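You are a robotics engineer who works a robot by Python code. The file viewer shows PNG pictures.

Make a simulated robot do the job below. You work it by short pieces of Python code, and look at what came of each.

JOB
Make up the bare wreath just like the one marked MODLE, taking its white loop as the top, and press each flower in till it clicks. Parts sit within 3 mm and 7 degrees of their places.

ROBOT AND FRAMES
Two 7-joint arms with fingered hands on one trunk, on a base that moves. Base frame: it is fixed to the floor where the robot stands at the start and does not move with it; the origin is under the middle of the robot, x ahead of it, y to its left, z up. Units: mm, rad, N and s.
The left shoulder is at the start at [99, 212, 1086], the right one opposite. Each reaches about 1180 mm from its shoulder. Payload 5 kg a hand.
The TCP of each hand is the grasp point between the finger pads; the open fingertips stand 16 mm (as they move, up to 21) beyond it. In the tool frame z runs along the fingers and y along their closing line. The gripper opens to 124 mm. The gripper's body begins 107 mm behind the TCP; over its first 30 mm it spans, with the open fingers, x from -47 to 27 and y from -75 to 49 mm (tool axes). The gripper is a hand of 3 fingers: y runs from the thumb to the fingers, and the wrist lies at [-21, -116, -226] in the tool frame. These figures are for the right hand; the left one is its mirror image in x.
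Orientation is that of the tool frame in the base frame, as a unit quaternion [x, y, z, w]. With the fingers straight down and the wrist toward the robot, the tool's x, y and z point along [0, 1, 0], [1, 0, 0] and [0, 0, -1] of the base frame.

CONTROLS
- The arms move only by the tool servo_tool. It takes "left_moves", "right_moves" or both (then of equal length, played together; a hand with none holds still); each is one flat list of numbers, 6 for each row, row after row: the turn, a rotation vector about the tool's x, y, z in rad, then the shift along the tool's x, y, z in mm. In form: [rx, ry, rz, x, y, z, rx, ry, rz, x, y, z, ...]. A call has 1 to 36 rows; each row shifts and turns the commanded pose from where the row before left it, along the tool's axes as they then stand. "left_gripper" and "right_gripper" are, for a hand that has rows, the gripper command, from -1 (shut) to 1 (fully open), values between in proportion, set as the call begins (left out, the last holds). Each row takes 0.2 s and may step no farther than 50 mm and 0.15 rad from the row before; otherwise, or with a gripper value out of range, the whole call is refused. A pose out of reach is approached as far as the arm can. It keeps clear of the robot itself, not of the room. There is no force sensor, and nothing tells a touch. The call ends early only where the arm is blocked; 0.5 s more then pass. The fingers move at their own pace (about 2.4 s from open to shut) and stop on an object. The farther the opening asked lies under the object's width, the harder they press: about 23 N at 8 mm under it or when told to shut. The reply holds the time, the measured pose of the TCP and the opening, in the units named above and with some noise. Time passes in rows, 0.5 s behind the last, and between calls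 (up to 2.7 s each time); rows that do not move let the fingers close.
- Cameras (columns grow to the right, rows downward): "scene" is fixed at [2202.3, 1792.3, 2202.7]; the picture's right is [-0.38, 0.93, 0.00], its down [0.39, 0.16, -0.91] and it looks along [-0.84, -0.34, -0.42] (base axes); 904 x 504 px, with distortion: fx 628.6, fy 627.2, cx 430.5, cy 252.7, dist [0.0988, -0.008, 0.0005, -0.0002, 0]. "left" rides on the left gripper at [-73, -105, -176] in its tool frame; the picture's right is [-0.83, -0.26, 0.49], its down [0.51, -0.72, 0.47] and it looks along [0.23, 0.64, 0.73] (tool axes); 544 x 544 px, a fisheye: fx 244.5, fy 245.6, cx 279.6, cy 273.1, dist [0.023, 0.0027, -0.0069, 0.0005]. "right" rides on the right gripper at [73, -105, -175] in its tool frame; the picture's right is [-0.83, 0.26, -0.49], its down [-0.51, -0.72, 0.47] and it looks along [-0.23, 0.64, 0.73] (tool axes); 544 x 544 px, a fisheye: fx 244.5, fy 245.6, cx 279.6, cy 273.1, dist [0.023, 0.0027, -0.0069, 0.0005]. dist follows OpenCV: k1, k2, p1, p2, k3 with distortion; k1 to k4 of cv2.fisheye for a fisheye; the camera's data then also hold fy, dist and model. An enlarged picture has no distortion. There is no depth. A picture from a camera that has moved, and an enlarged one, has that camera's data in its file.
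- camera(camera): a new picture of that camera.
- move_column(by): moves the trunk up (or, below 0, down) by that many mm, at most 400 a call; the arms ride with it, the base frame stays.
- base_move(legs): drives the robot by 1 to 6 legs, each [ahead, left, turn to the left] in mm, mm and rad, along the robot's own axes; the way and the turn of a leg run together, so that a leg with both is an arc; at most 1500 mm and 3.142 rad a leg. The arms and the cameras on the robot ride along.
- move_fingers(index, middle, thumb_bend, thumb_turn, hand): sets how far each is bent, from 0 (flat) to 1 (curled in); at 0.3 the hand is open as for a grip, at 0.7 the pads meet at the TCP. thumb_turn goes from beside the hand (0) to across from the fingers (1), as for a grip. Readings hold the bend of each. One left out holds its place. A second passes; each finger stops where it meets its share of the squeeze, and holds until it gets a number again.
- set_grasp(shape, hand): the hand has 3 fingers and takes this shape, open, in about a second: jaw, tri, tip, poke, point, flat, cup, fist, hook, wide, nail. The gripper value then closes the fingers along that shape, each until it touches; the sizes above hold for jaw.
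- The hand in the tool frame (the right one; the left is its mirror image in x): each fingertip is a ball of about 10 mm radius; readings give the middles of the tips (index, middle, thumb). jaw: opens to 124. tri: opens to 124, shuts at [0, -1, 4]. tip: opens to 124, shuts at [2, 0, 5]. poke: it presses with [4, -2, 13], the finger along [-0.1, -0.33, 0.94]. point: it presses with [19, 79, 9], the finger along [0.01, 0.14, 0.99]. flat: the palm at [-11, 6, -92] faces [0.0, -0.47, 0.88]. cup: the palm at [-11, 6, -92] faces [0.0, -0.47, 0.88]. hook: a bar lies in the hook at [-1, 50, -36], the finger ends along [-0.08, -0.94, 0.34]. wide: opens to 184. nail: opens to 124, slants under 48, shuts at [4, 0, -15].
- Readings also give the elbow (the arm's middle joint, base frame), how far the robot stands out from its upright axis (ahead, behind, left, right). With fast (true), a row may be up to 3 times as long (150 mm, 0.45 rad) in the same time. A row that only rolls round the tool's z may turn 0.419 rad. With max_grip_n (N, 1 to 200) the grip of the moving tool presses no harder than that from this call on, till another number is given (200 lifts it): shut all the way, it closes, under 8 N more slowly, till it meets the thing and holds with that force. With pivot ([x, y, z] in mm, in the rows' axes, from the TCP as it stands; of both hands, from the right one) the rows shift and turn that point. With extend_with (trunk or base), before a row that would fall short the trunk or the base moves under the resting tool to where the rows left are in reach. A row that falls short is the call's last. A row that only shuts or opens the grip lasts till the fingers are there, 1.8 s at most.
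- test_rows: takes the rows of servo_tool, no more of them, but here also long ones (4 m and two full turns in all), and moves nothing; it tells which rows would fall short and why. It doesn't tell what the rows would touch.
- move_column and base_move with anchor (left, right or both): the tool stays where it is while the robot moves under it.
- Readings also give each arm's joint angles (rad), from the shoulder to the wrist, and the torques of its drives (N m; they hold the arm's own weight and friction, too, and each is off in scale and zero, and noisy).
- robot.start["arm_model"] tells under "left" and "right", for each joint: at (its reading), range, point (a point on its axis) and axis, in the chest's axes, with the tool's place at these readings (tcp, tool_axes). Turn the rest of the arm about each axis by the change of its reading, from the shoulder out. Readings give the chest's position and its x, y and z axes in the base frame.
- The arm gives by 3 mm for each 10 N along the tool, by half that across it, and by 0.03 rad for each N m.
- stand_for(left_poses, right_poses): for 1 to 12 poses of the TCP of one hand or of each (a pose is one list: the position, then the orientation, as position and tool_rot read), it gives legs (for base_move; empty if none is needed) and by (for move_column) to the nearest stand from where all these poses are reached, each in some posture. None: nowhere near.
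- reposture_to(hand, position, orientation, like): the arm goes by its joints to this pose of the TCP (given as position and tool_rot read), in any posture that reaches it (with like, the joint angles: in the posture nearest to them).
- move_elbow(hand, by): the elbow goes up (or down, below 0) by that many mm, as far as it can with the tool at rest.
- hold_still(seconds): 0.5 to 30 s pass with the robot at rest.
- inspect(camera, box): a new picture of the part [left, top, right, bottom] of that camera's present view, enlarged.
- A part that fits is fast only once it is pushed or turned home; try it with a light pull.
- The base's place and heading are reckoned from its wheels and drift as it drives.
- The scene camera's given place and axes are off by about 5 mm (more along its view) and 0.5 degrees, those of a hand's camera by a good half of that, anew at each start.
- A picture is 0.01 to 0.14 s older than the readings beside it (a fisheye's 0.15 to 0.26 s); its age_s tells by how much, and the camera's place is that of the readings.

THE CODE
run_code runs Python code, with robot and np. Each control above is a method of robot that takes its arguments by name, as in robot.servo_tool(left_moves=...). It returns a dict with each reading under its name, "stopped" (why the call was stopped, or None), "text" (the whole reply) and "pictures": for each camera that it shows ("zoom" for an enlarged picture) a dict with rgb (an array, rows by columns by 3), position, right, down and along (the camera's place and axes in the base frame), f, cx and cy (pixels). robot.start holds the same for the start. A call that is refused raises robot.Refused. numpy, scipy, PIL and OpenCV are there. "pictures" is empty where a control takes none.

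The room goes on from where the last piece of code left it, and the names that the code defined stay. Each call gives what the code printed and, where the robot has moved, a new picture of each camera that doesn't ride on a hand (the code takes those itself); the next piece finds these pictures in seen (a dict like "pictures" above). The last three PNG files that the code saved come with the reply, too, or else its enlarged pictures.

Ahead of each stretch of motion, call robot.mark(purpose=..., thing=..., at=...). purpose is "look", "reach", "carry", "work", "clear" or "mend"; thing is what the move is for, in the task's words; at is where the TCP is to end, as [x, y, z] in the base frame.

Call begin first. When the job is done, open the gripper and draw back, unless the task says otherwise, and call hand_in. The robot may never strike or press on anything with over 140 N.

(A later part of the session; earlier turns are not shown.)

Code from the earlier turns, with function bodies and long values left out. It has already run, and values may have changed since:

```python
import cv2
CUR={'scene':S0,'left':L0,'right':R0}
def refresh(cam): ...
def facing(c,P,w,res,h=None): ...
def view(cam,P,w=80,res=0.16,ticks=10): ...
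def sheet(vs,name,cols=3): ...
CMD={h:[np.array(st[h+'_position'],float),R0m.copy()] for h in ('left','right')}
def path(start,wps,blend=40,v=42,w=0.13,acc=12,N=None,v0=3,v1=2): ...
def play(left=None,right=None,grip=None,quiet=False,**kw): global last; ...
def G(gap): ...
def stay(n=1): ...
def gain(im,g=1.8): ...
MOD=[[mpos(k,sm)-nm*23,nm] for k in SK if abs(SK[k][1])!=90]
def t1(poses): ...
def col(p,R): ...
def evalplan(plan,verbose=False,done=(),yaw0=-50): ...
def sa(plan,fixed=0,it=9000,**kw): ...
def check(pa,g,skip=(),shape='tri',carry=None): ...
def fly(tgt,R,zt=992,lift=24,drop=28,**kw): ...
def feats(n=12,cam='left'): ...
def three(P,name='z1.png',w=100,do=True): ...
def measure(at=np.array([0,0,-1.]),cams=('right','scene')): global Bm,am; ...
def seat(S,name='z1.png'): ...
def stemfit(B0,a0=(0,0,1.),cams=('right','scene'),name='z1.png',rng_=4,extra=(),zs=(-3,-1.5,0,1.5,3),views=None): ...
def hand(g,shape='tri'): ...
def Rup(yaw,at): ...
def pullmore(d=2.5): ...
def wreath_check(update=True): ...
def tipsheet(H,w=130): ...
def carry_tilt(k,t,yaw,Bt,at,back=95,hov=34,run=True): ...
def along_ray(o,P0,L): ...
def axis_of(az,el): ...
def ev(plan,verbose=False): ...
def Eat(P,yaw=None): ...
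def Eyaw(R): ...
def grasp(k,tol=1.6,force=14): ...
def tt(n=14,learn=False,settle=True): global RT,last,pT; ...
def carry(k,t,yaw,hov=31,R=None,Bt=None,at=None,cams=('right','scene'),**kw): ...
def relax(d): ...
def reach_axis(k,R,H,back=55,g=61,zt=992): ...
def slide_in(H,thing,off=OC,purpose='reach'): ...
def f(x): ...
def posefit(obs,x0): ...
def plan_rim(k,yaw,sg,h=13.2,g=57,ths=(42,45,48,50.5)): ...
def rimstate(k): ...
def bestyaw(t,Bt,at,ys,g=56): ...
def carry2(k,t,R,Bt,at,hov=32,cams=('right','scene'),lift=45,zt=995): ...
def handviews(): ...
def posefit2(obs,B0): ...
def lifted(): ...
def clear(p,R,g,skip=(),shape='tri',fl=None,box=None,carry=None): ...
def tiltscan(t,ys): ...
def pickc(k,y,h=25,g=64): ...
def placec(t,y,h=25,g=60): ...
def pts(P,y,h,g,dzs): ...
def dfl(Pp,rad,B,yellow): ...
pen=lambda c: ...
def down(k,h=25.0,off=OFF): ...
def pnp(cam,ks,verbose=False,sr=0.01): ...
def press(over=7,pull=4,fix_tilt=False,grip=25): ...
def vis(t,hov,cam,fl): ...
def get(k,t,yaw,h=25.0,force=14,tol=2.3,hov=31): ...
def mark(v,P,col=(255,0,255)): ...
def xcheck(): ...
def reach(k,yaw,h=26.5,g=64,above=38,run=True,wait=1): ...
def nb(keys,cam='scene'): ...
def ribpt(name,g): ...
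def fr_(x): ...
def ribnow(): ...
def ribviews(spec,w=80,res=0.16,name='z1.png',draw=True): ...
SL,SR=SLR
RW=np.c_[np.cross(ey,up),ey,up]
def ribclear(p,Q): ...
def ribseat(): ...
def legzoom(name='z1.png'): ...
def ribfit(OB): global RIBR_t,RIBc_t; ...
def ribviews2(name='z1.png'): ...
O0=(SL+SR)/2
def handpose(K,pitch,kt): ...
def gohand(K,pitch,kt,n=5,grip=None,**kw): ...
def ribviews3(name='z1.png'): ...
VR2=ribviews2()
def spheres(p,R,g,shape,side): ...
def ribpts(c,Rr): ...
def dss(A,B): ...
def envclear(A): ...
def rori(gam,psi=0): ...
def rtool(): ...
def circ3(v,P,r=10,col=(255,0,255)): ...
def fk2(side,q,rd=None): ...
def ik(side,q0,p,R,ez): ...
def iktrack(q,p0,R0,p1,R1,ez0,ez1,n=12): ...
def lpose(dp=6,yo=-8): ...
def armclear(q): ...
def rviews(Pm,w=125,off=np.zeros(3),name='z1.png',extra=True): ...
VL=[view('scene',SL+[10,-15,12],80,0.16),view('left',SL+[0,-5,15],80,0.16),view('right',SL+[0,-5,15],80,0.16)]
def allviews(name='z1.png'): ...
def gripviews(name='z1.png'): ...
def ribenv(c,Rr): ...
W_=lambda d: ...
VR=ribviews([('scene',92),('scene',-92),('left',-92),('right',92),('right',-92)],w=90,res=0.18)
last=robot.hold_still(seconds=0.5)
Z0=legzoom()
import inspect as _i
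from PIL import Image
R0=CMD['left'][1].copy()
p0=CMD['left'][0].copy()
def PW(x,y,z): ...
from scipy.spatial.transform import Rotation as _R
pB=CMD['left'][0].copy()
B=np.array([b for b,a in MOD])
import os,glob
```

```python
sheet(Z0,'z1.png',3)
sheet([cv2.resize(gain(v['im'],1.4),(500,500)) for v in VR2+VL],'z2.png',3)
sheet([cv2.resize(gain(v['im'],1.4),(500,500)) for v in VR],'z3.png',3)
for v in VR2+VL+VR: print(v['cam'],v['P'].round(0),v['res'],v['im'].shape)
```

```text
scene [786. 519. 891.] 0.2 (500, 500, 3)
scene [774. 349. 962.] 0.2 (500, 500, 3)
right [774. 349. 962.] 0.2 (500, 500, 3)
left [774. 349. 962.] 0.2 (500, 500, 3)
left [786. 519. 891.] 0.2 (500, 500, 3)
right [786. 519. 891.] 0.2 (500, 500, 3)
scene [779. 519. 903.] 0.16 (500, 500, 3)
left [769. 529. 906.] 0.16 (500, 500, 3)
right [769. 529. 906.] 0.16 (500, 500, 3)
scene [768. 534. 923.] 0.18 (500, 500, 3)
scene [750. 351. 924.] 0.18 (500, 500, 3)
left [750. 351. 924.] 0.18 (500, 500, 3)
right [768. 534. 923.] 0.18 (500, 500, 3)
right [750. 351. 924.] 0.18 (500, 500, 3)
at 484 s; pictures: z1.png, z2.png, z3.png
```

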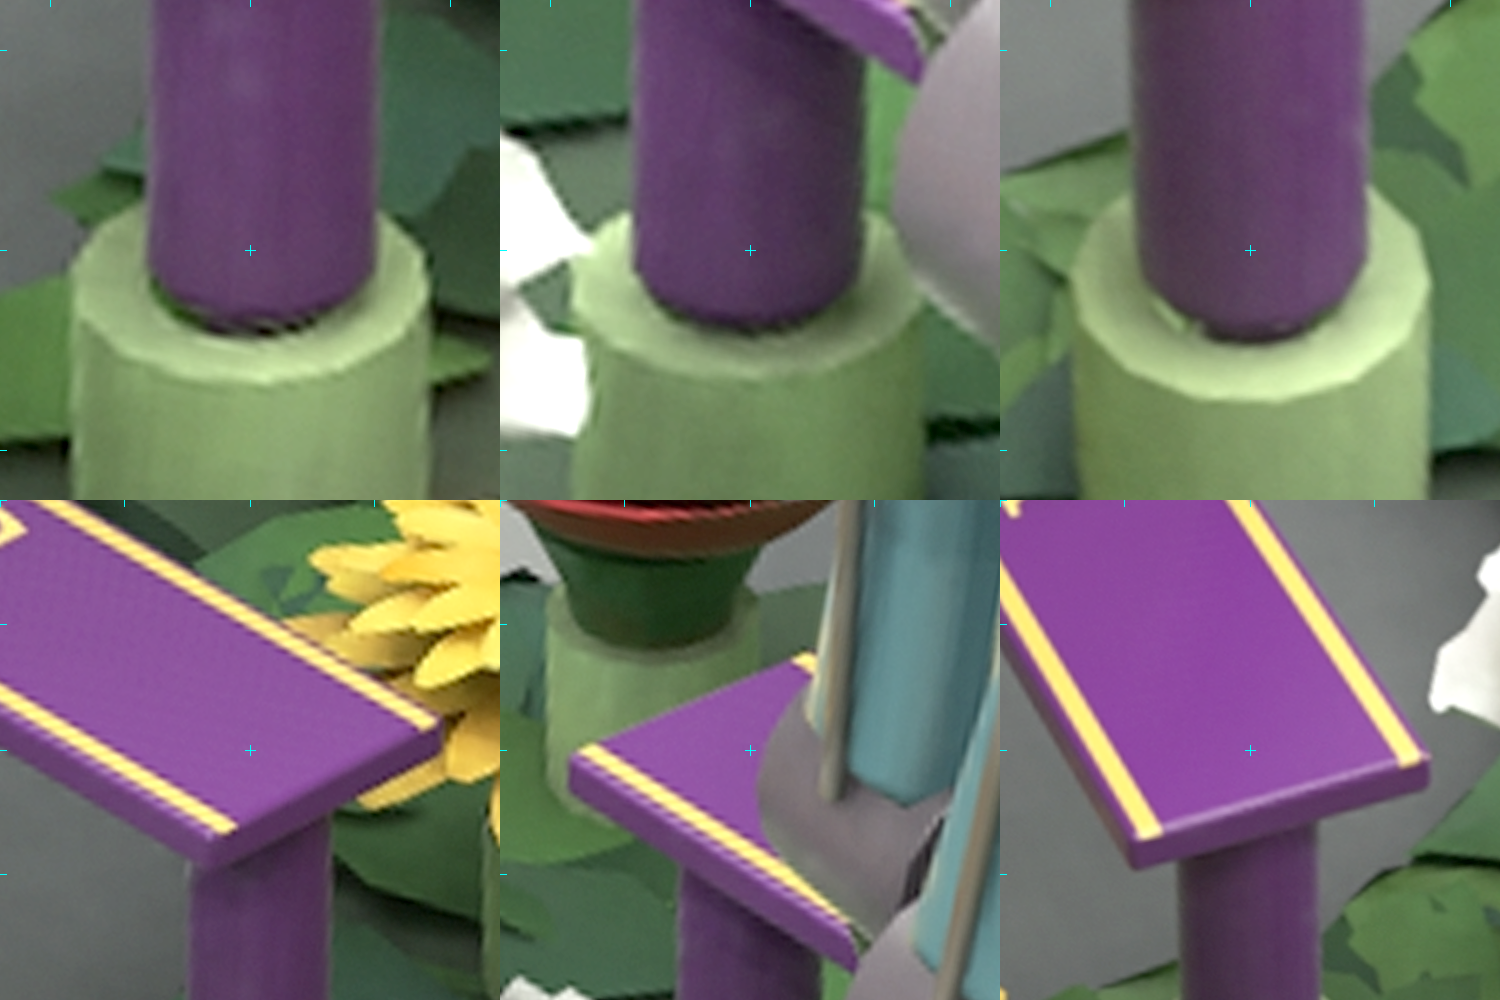

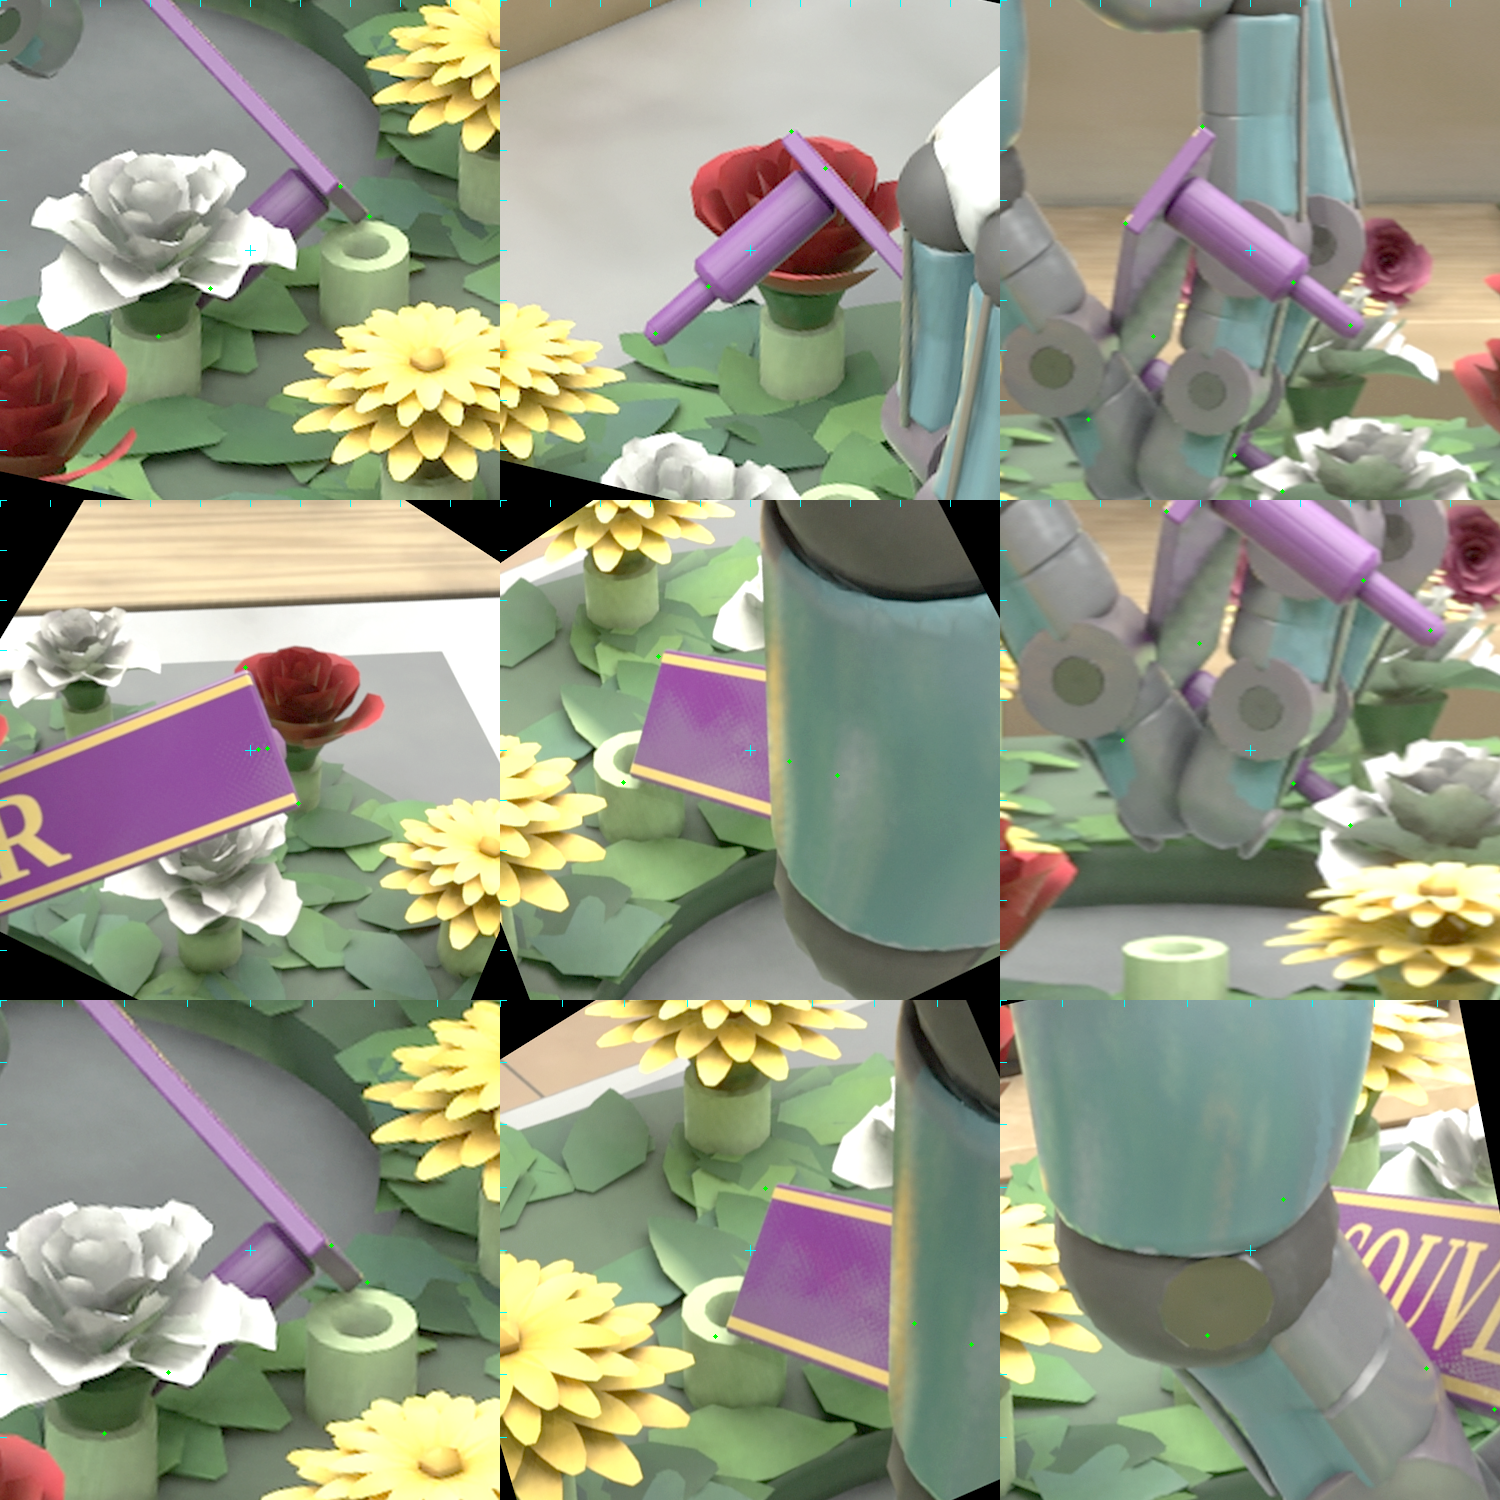

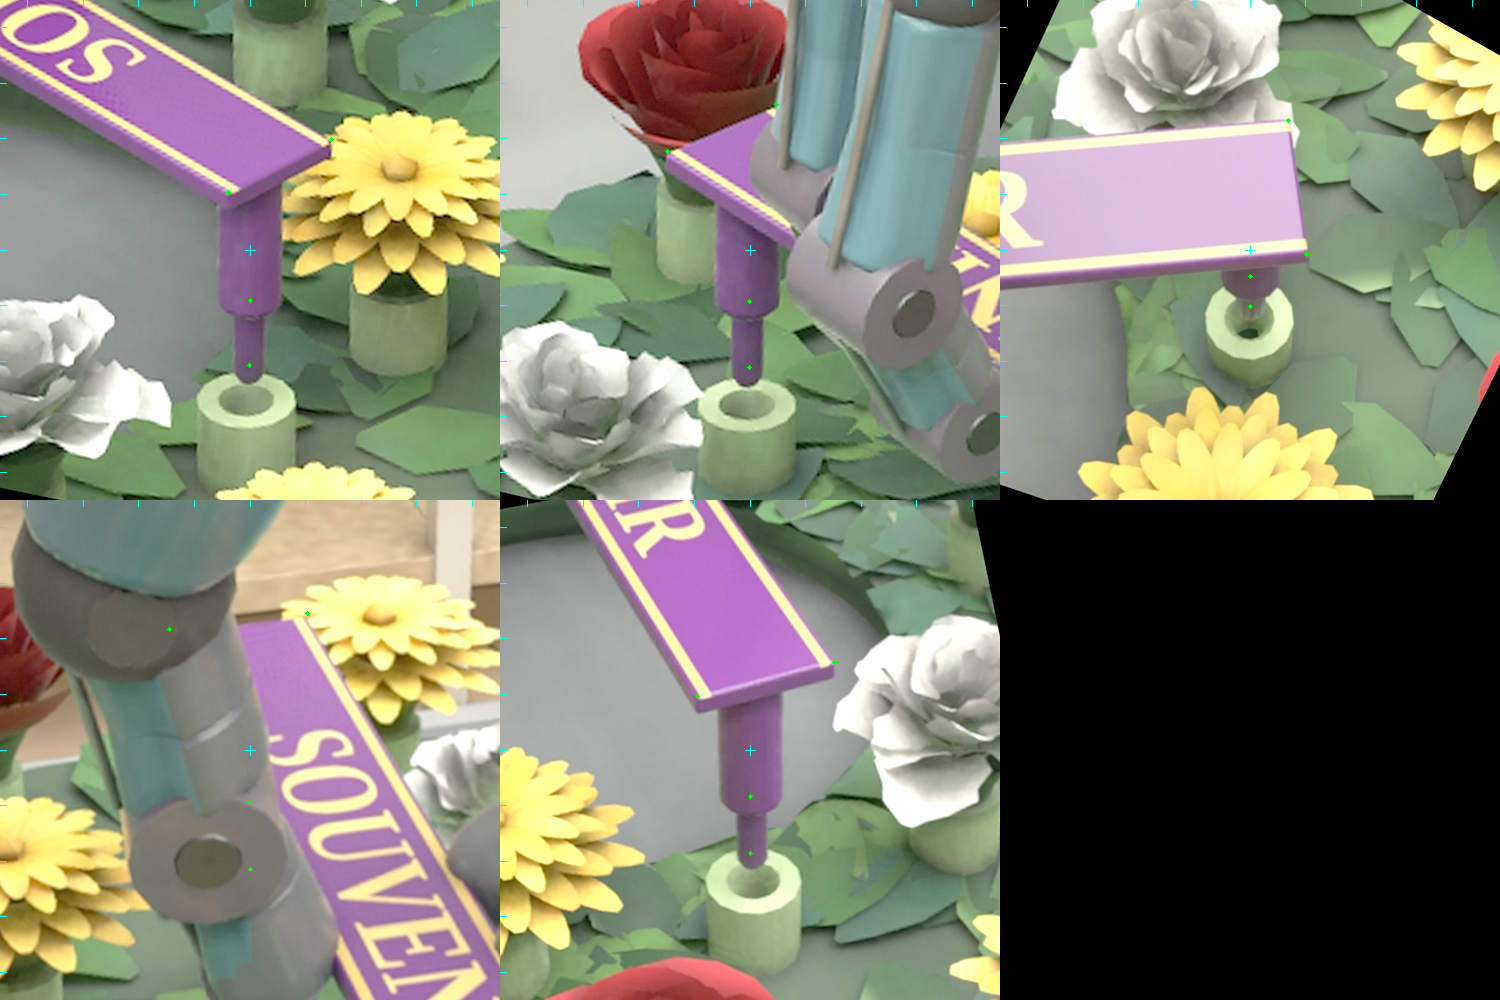

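```python
pC=CMD['left'][0].copy()
OFF=np.array([0.3,-1.5,1.2])
pl=PW(-4.5,95,948)-OFF
rows=path(CMD['left'],[(np.r_[pC[:2],954],R0),(np.r_[pl[:2],957],R0),(pl,R0)],blend=12,v=40,acc=11,v1=4)
print(len(rows),t1(rows),min(envclear(spheres(p,R,0,'tri','left')) for p,R in rows[2:]))
print(np.array([np.r_[(RW.T@(p-O0))[:2],p[2]] for p,R in rows]).round(1))
robot.mark(purpose='reach',thing='ribbon (top, over its left leg)',at=[float(v) for v in PW(-4,95,948)])
r=play(left=rows)
refresh('scene');refresh('right');refresh('left')
P_=PW(0,88,932)
ims=[gain(view(cm,P_,80,0.16)['im'],1.4) for cm in('scene','right','left')]
ims+=[gain(view(cm,SR+[0,0,2],25,0.05)['im'],1.6) for cm in('scene','right')]
sheet(ims,'z1.png',3)
pr=np.array(last['left_position']);Rr=_R.from_quat(last['left_tool_rot']).as_matrix()
for t in last['left_fingertips']:
    w=pr+[0.8,0.6,-1.2]+Rr@np.array(t); print((RW.T@(w-O0))[:2].round(1),w[2].round(1))
```

```text
9 every row is in reach (14.3, 'i-60')
[[ -5.  -78.  932.3]
 [ -5.  -75.5 950.5]
 [ -5.  -47.3 954.5]
 [ -5.   -9.2 955.2]
 [ -5.   27.8 955.8]
 [ -5.   57.5 956.3]
 [ -5.   79.8 956.7]
 [ -4.9  94.1 953.8]
 [ -4.9  96.5 946.8]]
t 486.3 stop None left pos [762.2 537.  947.5] err [-2.24 -2.26  0.7 ] rot err deg [ 0.02  0.26 -0.1 ] gap 0.2 
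  tips [[-11.8, 4.9, 4.0], [13.7, 4.8, 4.1], [0.5, -3.0, 2.7]] bend [0.7, 0.71, 0.7, 1.0] 
  q [2.201, 1.37, -1.391, 1.705, 1.408, -1.134, 0.276] elbow [227.7, 673.3, 1094.6] chest z 1099.9 
  tau [29.02, -3.97, 18.8, 3.51, -0.72, 1.5, -0.09]
[-1.1 83. ] 942.0
[ -1.7 108.5] 942.5
[-9.2 95.2] 943.6
at 490 s; pictures: scene, z1.png
```

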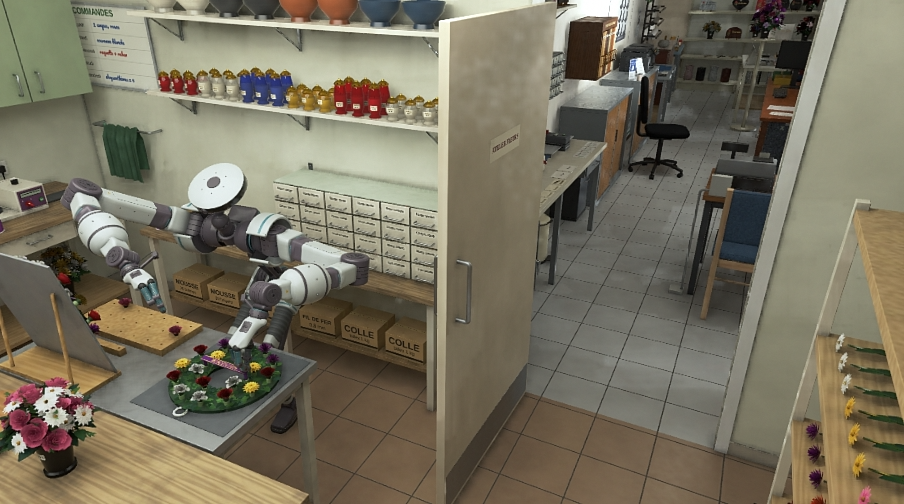

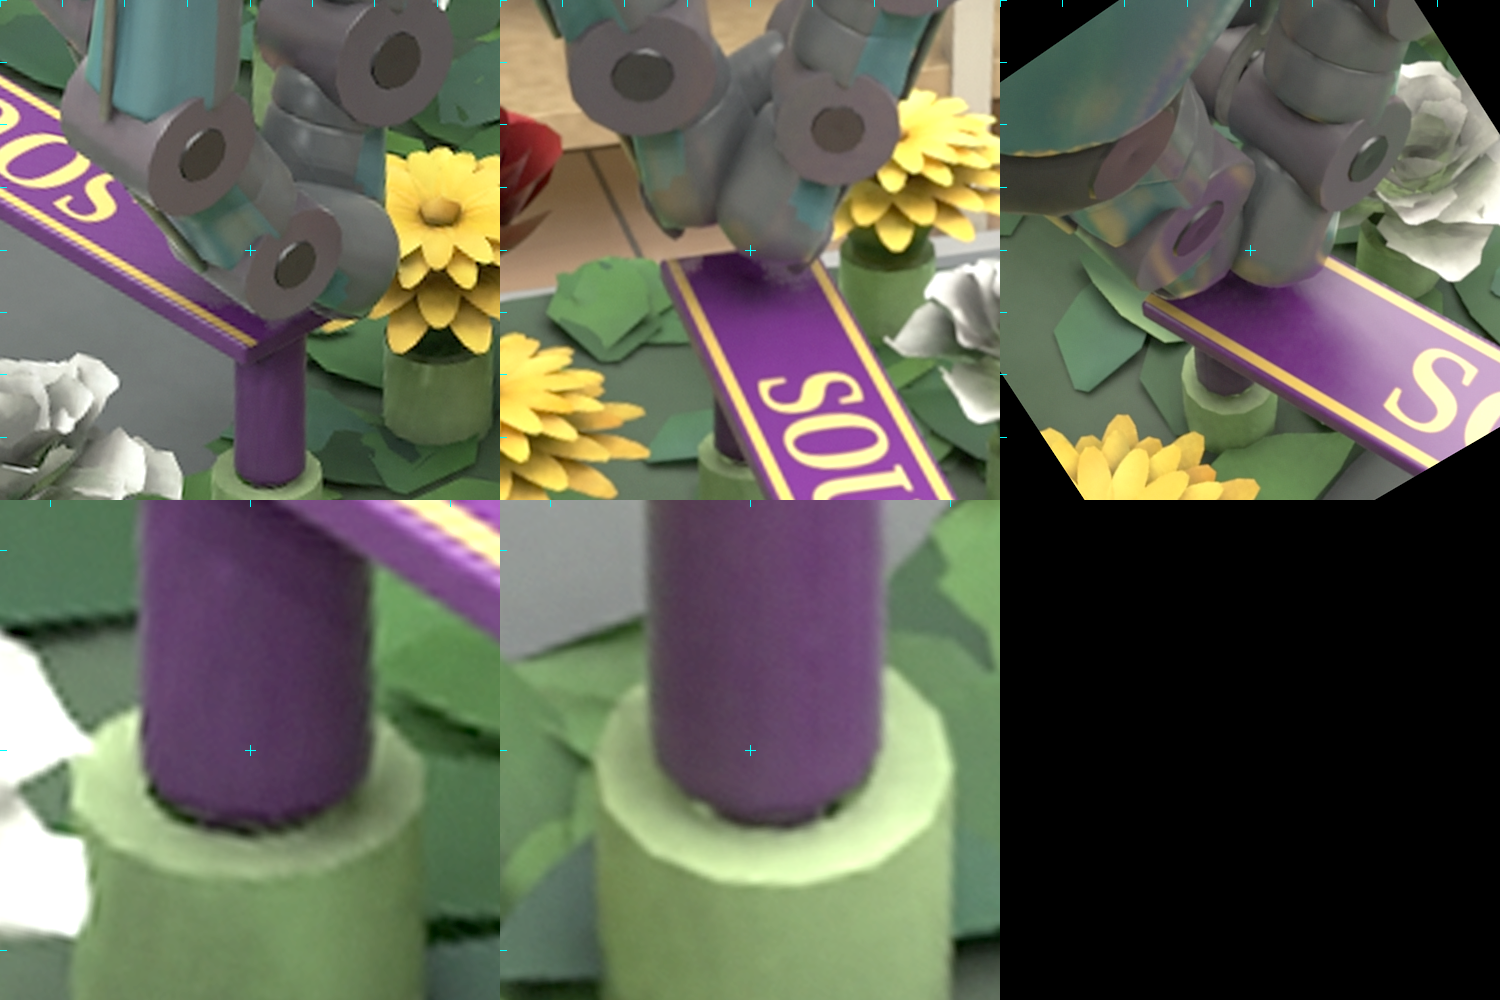

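```python
pA=CMD['left'][0].copy(); sh=RW@np.array([0.8,0,0])
robot.mark(purpose='work',thing='ribbon: press the left leg home',at=[float(v) for v in PW(-4,95,939)])
r=play(left=[(pA+sh+[0,0,-d],R0) for d in (3.5,7,10,13,16,18.5,20.5)])
refresh('scene');refresh('right');refresh('left');Z5=legzoom()
```

```text
t 492.5 stop None left pos [765.9 535.7 940.7] err [ 0.67 -3.48 14.4 ] rot err deg [-0.34 -0.7   0.21] gap 0.2 
  tips [[-11.9, 3.7, 4.8], [13.2, 3.6, 3.2], [0.5, -3.0, 2.7]] bend [0.71, 0.71, 0.7, 1.0] 
  q [2.178, 1.374, -1.388, 1.707, 1.401, -1.101, 0.283] elbow [227.2, 673.5, 1090.9] chest z 1100.4 
  tau [14.19, -1.18, 3.74, 2.58, -0.21, -1.3, -0.49]
at 493 s; pictures: scene, z1.png
```

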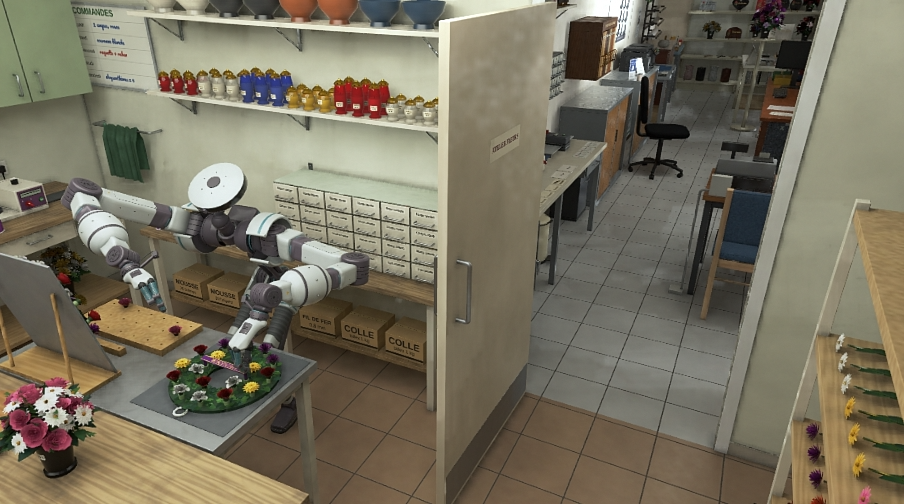

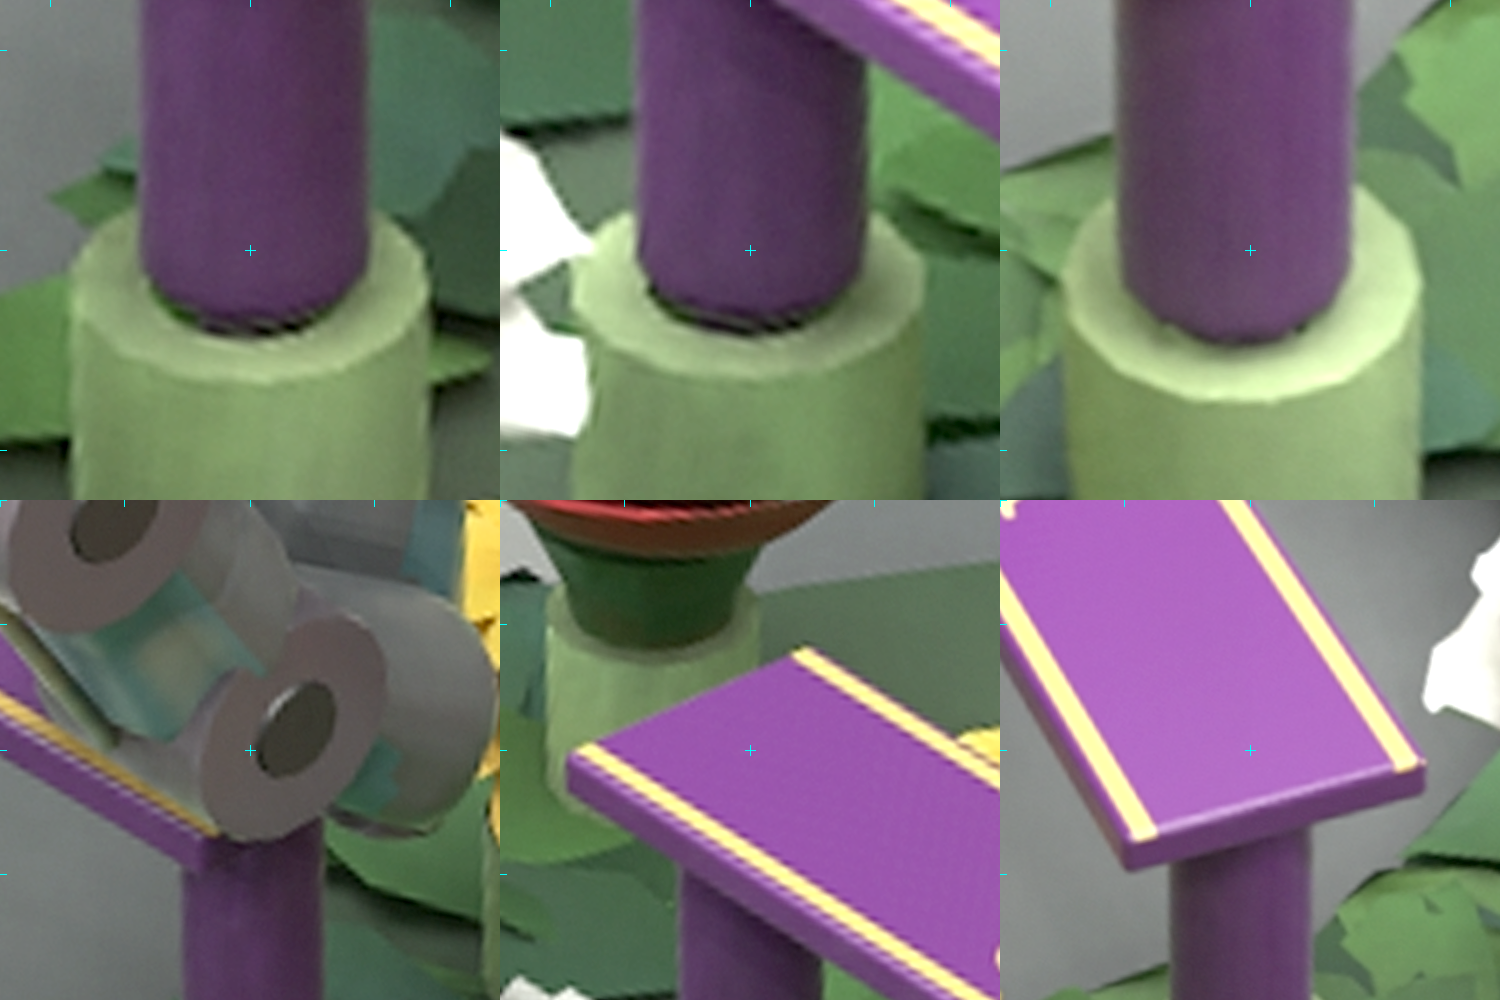

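```python
ims=[]
for v,ctr in ((VR2[1],(715-500,280)),(VR2[2],(1290-1000,280))):
    P_=v['P']+(ctr[0]-v['m'])*v['res']*v['ex']+(ctr[1]-v['m'])*v['res']*v['ey']
    im,ex,ey=facing(v['c'],v['P'],100,0.05); n=im.shape[0]
    cx,cy=int(ctr[0]*4),int(ctr[1]*4)
    ims.append(im[cy-600:cy+400,cx-(400 if v is VR2[1] else 700):cx+(700 if v is VR2[1] else 400)].copy())
    print(v['c']['position'],v['c']['f'],np.linalg.norm(v['c']['position']-v['P']),v['c']['rgb'].shape)
Image.fromarray(ims[0]).save('z1.png');Image.fromarray(ims[1]).save('z2.png')
```

```text
[2205.09 1794.49 2204.96] 9991.2 2383.9476939849633 (506, 904, 3)
[ 631.97 -651.38 1127.59] 1846.5 1023.9377848397985 (544, 544, 3)
at 493 s; pictures: z1.png, z2.png
```

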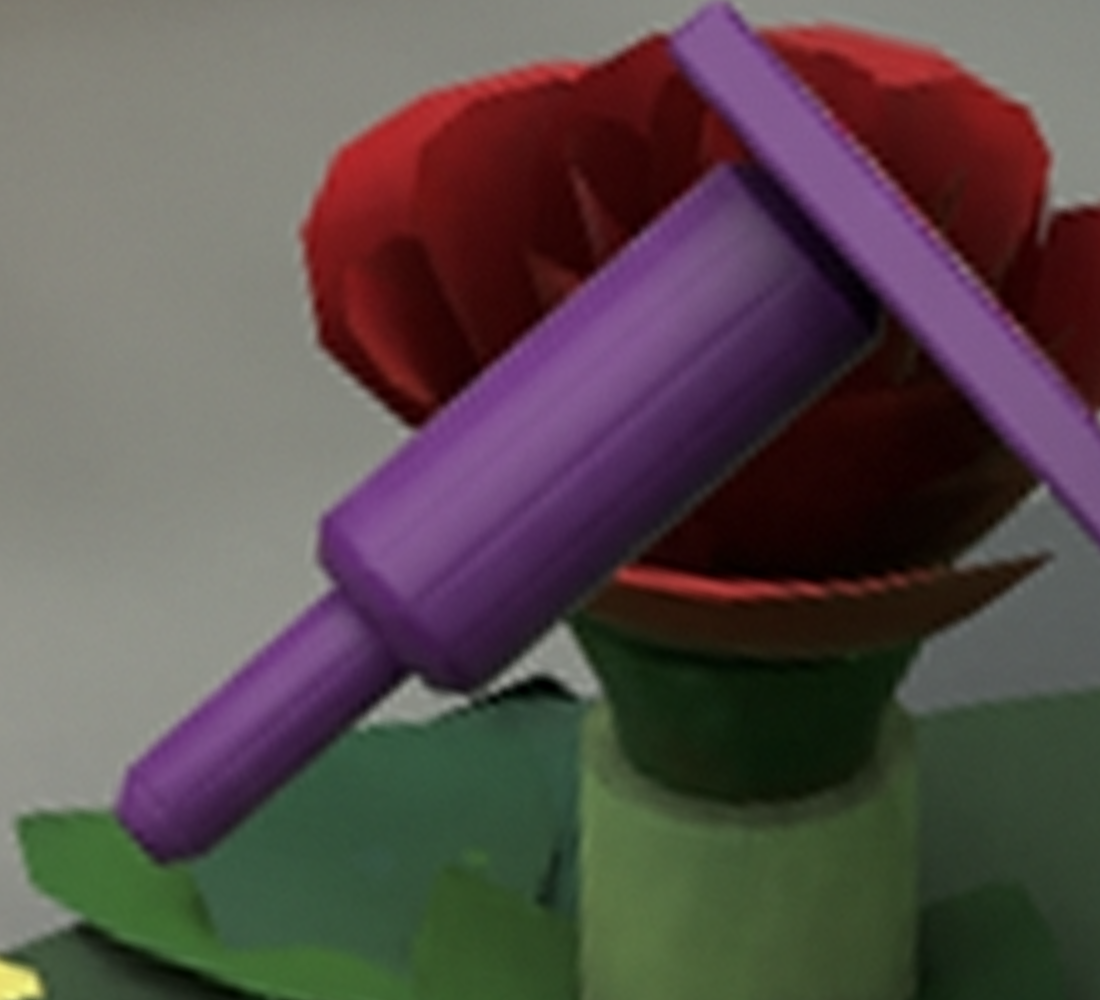

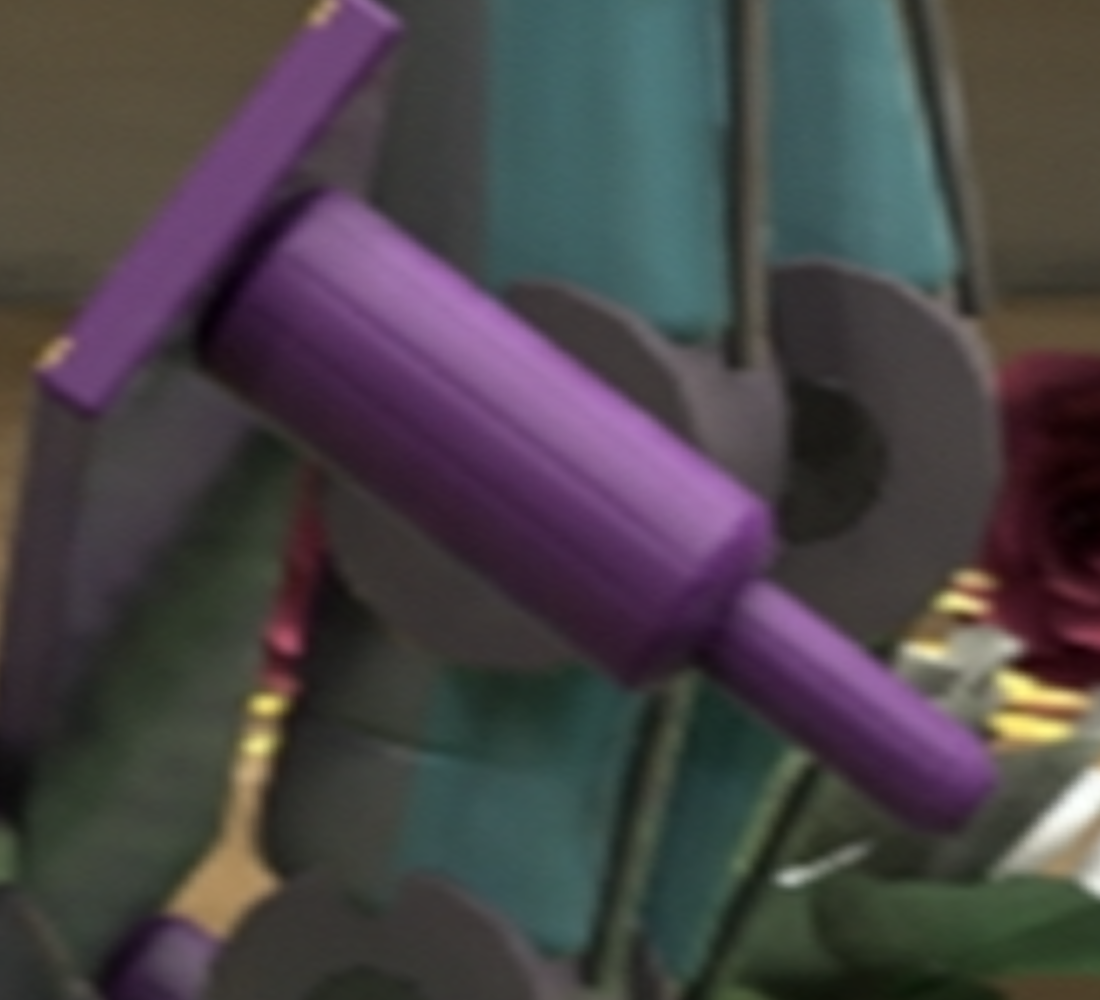

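```python
pC=CMD['left'][0].copy()
pg=p0+[0.6,0,0.9]
rowsA=path(CMD['left'],[(np.r_[pC[:2],954],R0),(np.r_[(0.55*pC+0.45*pg)[:2],957],R0)],blend=10,v=26,acc=10,v1=14)
rowsA=[(pC+[0,0,9],R0),(pC+[0,0,22],R0)]
robot.mark(purpose='reach',thing='ribbon (middle, for the pull check)',at=[float(v) for v in pg])
r=play(left=rowsA,quiet=True)
pD=CMD['left'][0].copy()
rowsB=path(CMD['left'],[(np.r_[(0.85*pD+0.15*pg)[:2],956],R0),(np.r_[pg[:2],956],R0),(np.r_[pg[:2],945],R0)],blend=10,v=24,acc=8,v1=4)
print(len(rowsB))
r=play(left=rowsB,grip=G(40))
pr=np.array(last['left_position']);Rr=_R.from_quat(last['left_tool_rot']).as_matrix()
for t in last['left_fingertips']:
    w=pr+[0.8,0.6,-1.2]+Rr@np.array(t); print((RW.T@(w-O0))[:2].round(1),w[2].round(1))
refresh('scene');refresh('right');refresh('left');ribseat()
```

```text
8
t 496.0 stop None left pos [758.4 437.8 944.9] err [-1.11 -1.38 -0.1 ] rot err deg [0.1  0.18 0.06] gap 38.3 
  tips [[-11.7, 30.1, 5.3], [13.4, 30.2, 5.5], [0.4, -31.0, 4.3]] bend [0.57, 0.57, 0.58, 1.0] 
  q [2.229, 1.307, -1.414, 1.862, 1.309, -1.183, 0.511] elbow [258.3, 664.8, 1093.4] chest z 1095.7 
  tau [30.08, -3.34, 17.3, 2.66, -1.03, 1.4, 0.03]
[ 30.1 -15.4] 938.0
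[29.7  9.7] 938.4
[-31.2  -4.6] 939.5
at 496 s; pictures: scene, z1.png
```

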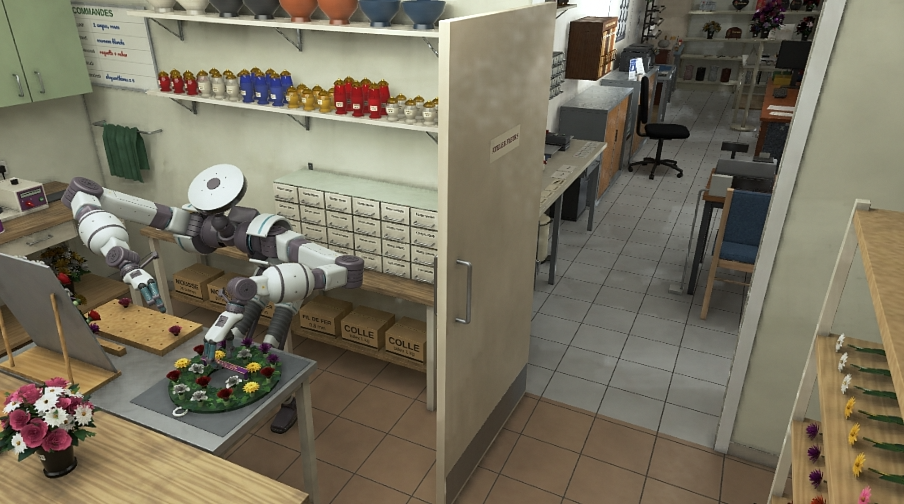

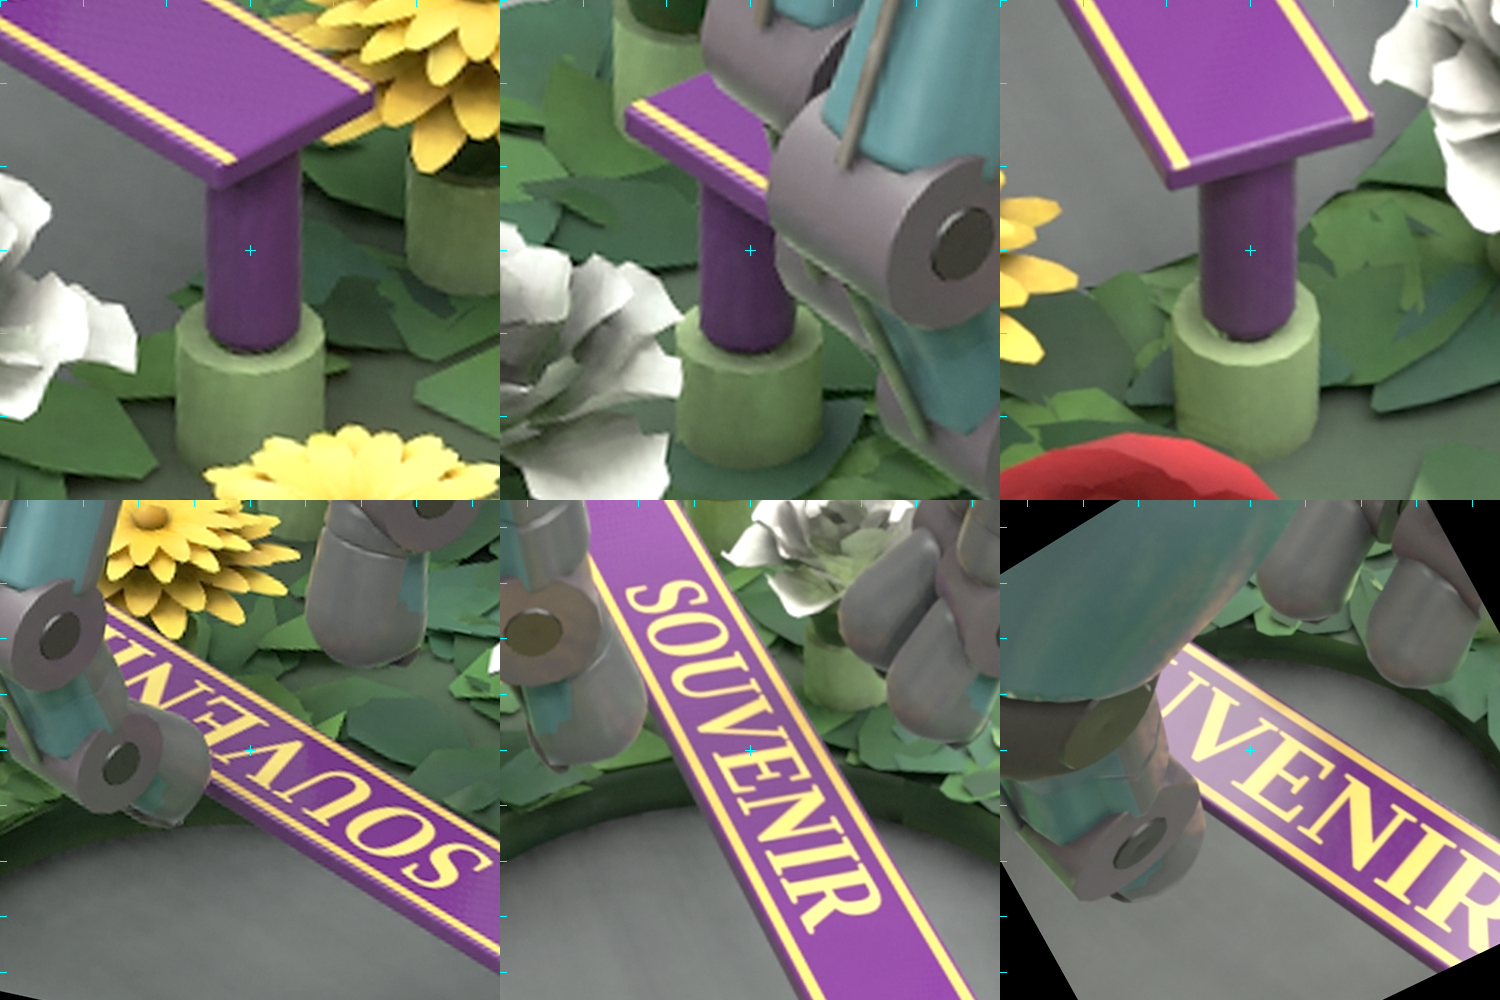

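```python
pE=CMD['left'][0].copy(); pg2=np.array([pE[0]+0.4,pE[1],928.7])
r=play(left=path(CMD['left'],[(pg2,R0)],v=8,acc=4),quiet=True)
r=play(left=stay(3),grip=G(12),max_grip_n=10)
refresh('scene');refresh('right');Z6=legzoom('z2.png')
print(last['left_finger_gap'])
if 17<last['left_finger_gap']<25:
    robot.mark(purpose='work',thing='ribbon: light pull check',at=[float(v) for v in pg2+[0,0,4]])
    r=play(left=[(pg2+[0,0,d],R0) for d in (1.5,3,4.5)])
    refresh('scene');refresh('right');Z7=legzoom()
```

```text
t 498.6 stop None left pos [758.2 437.7 929.2] err [-1.71 -1.48  0.5 ] rot err deg [ 0.1   0.18 -0.1 ] gap 22.1 
  tips [[-12.9, 19.9, 4.8], [11.6, 21.3, 4.9], [-0.3, -21.0, 2.9]] bend [0.63, 0.63, 0.63, 1.0] 
  q [2.206, 1.311, -1.419, 1.868, 1.293, -1.159, 0.518] elbow [254.1, 664.2, 1093.0] chest z 1095.7 
  tau [29.8, -2.1, 16.56, 2.11, -1.03, 1.2, 0.06]
22.1
t 499.6 stop None left pos [758.8 438.3 935.6] err [-1.11 -0.88  2.4 ] rot err deg [ 0.1   0.18 -0.1 ] gap 22.2 
  tips [[-12.4, 20.0, 4.3], [11.6, 21.3, 4.9], [-0.3, -21.0, 2.9]] bend [0.63, 0.63, 0.63, 1.0] 
  q [2.21, 1.311, -1.414, 1.866, 1.299, -1.166, 0.515] elbow [257.2, 665.3, 1094.0] chest z 1095.7 
  tau [31.63, -3.0, 16.22, 2.92, -0.87, 1.09, 0.01]
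at 500 s; pictures: scene, z2.png, z1.png
```

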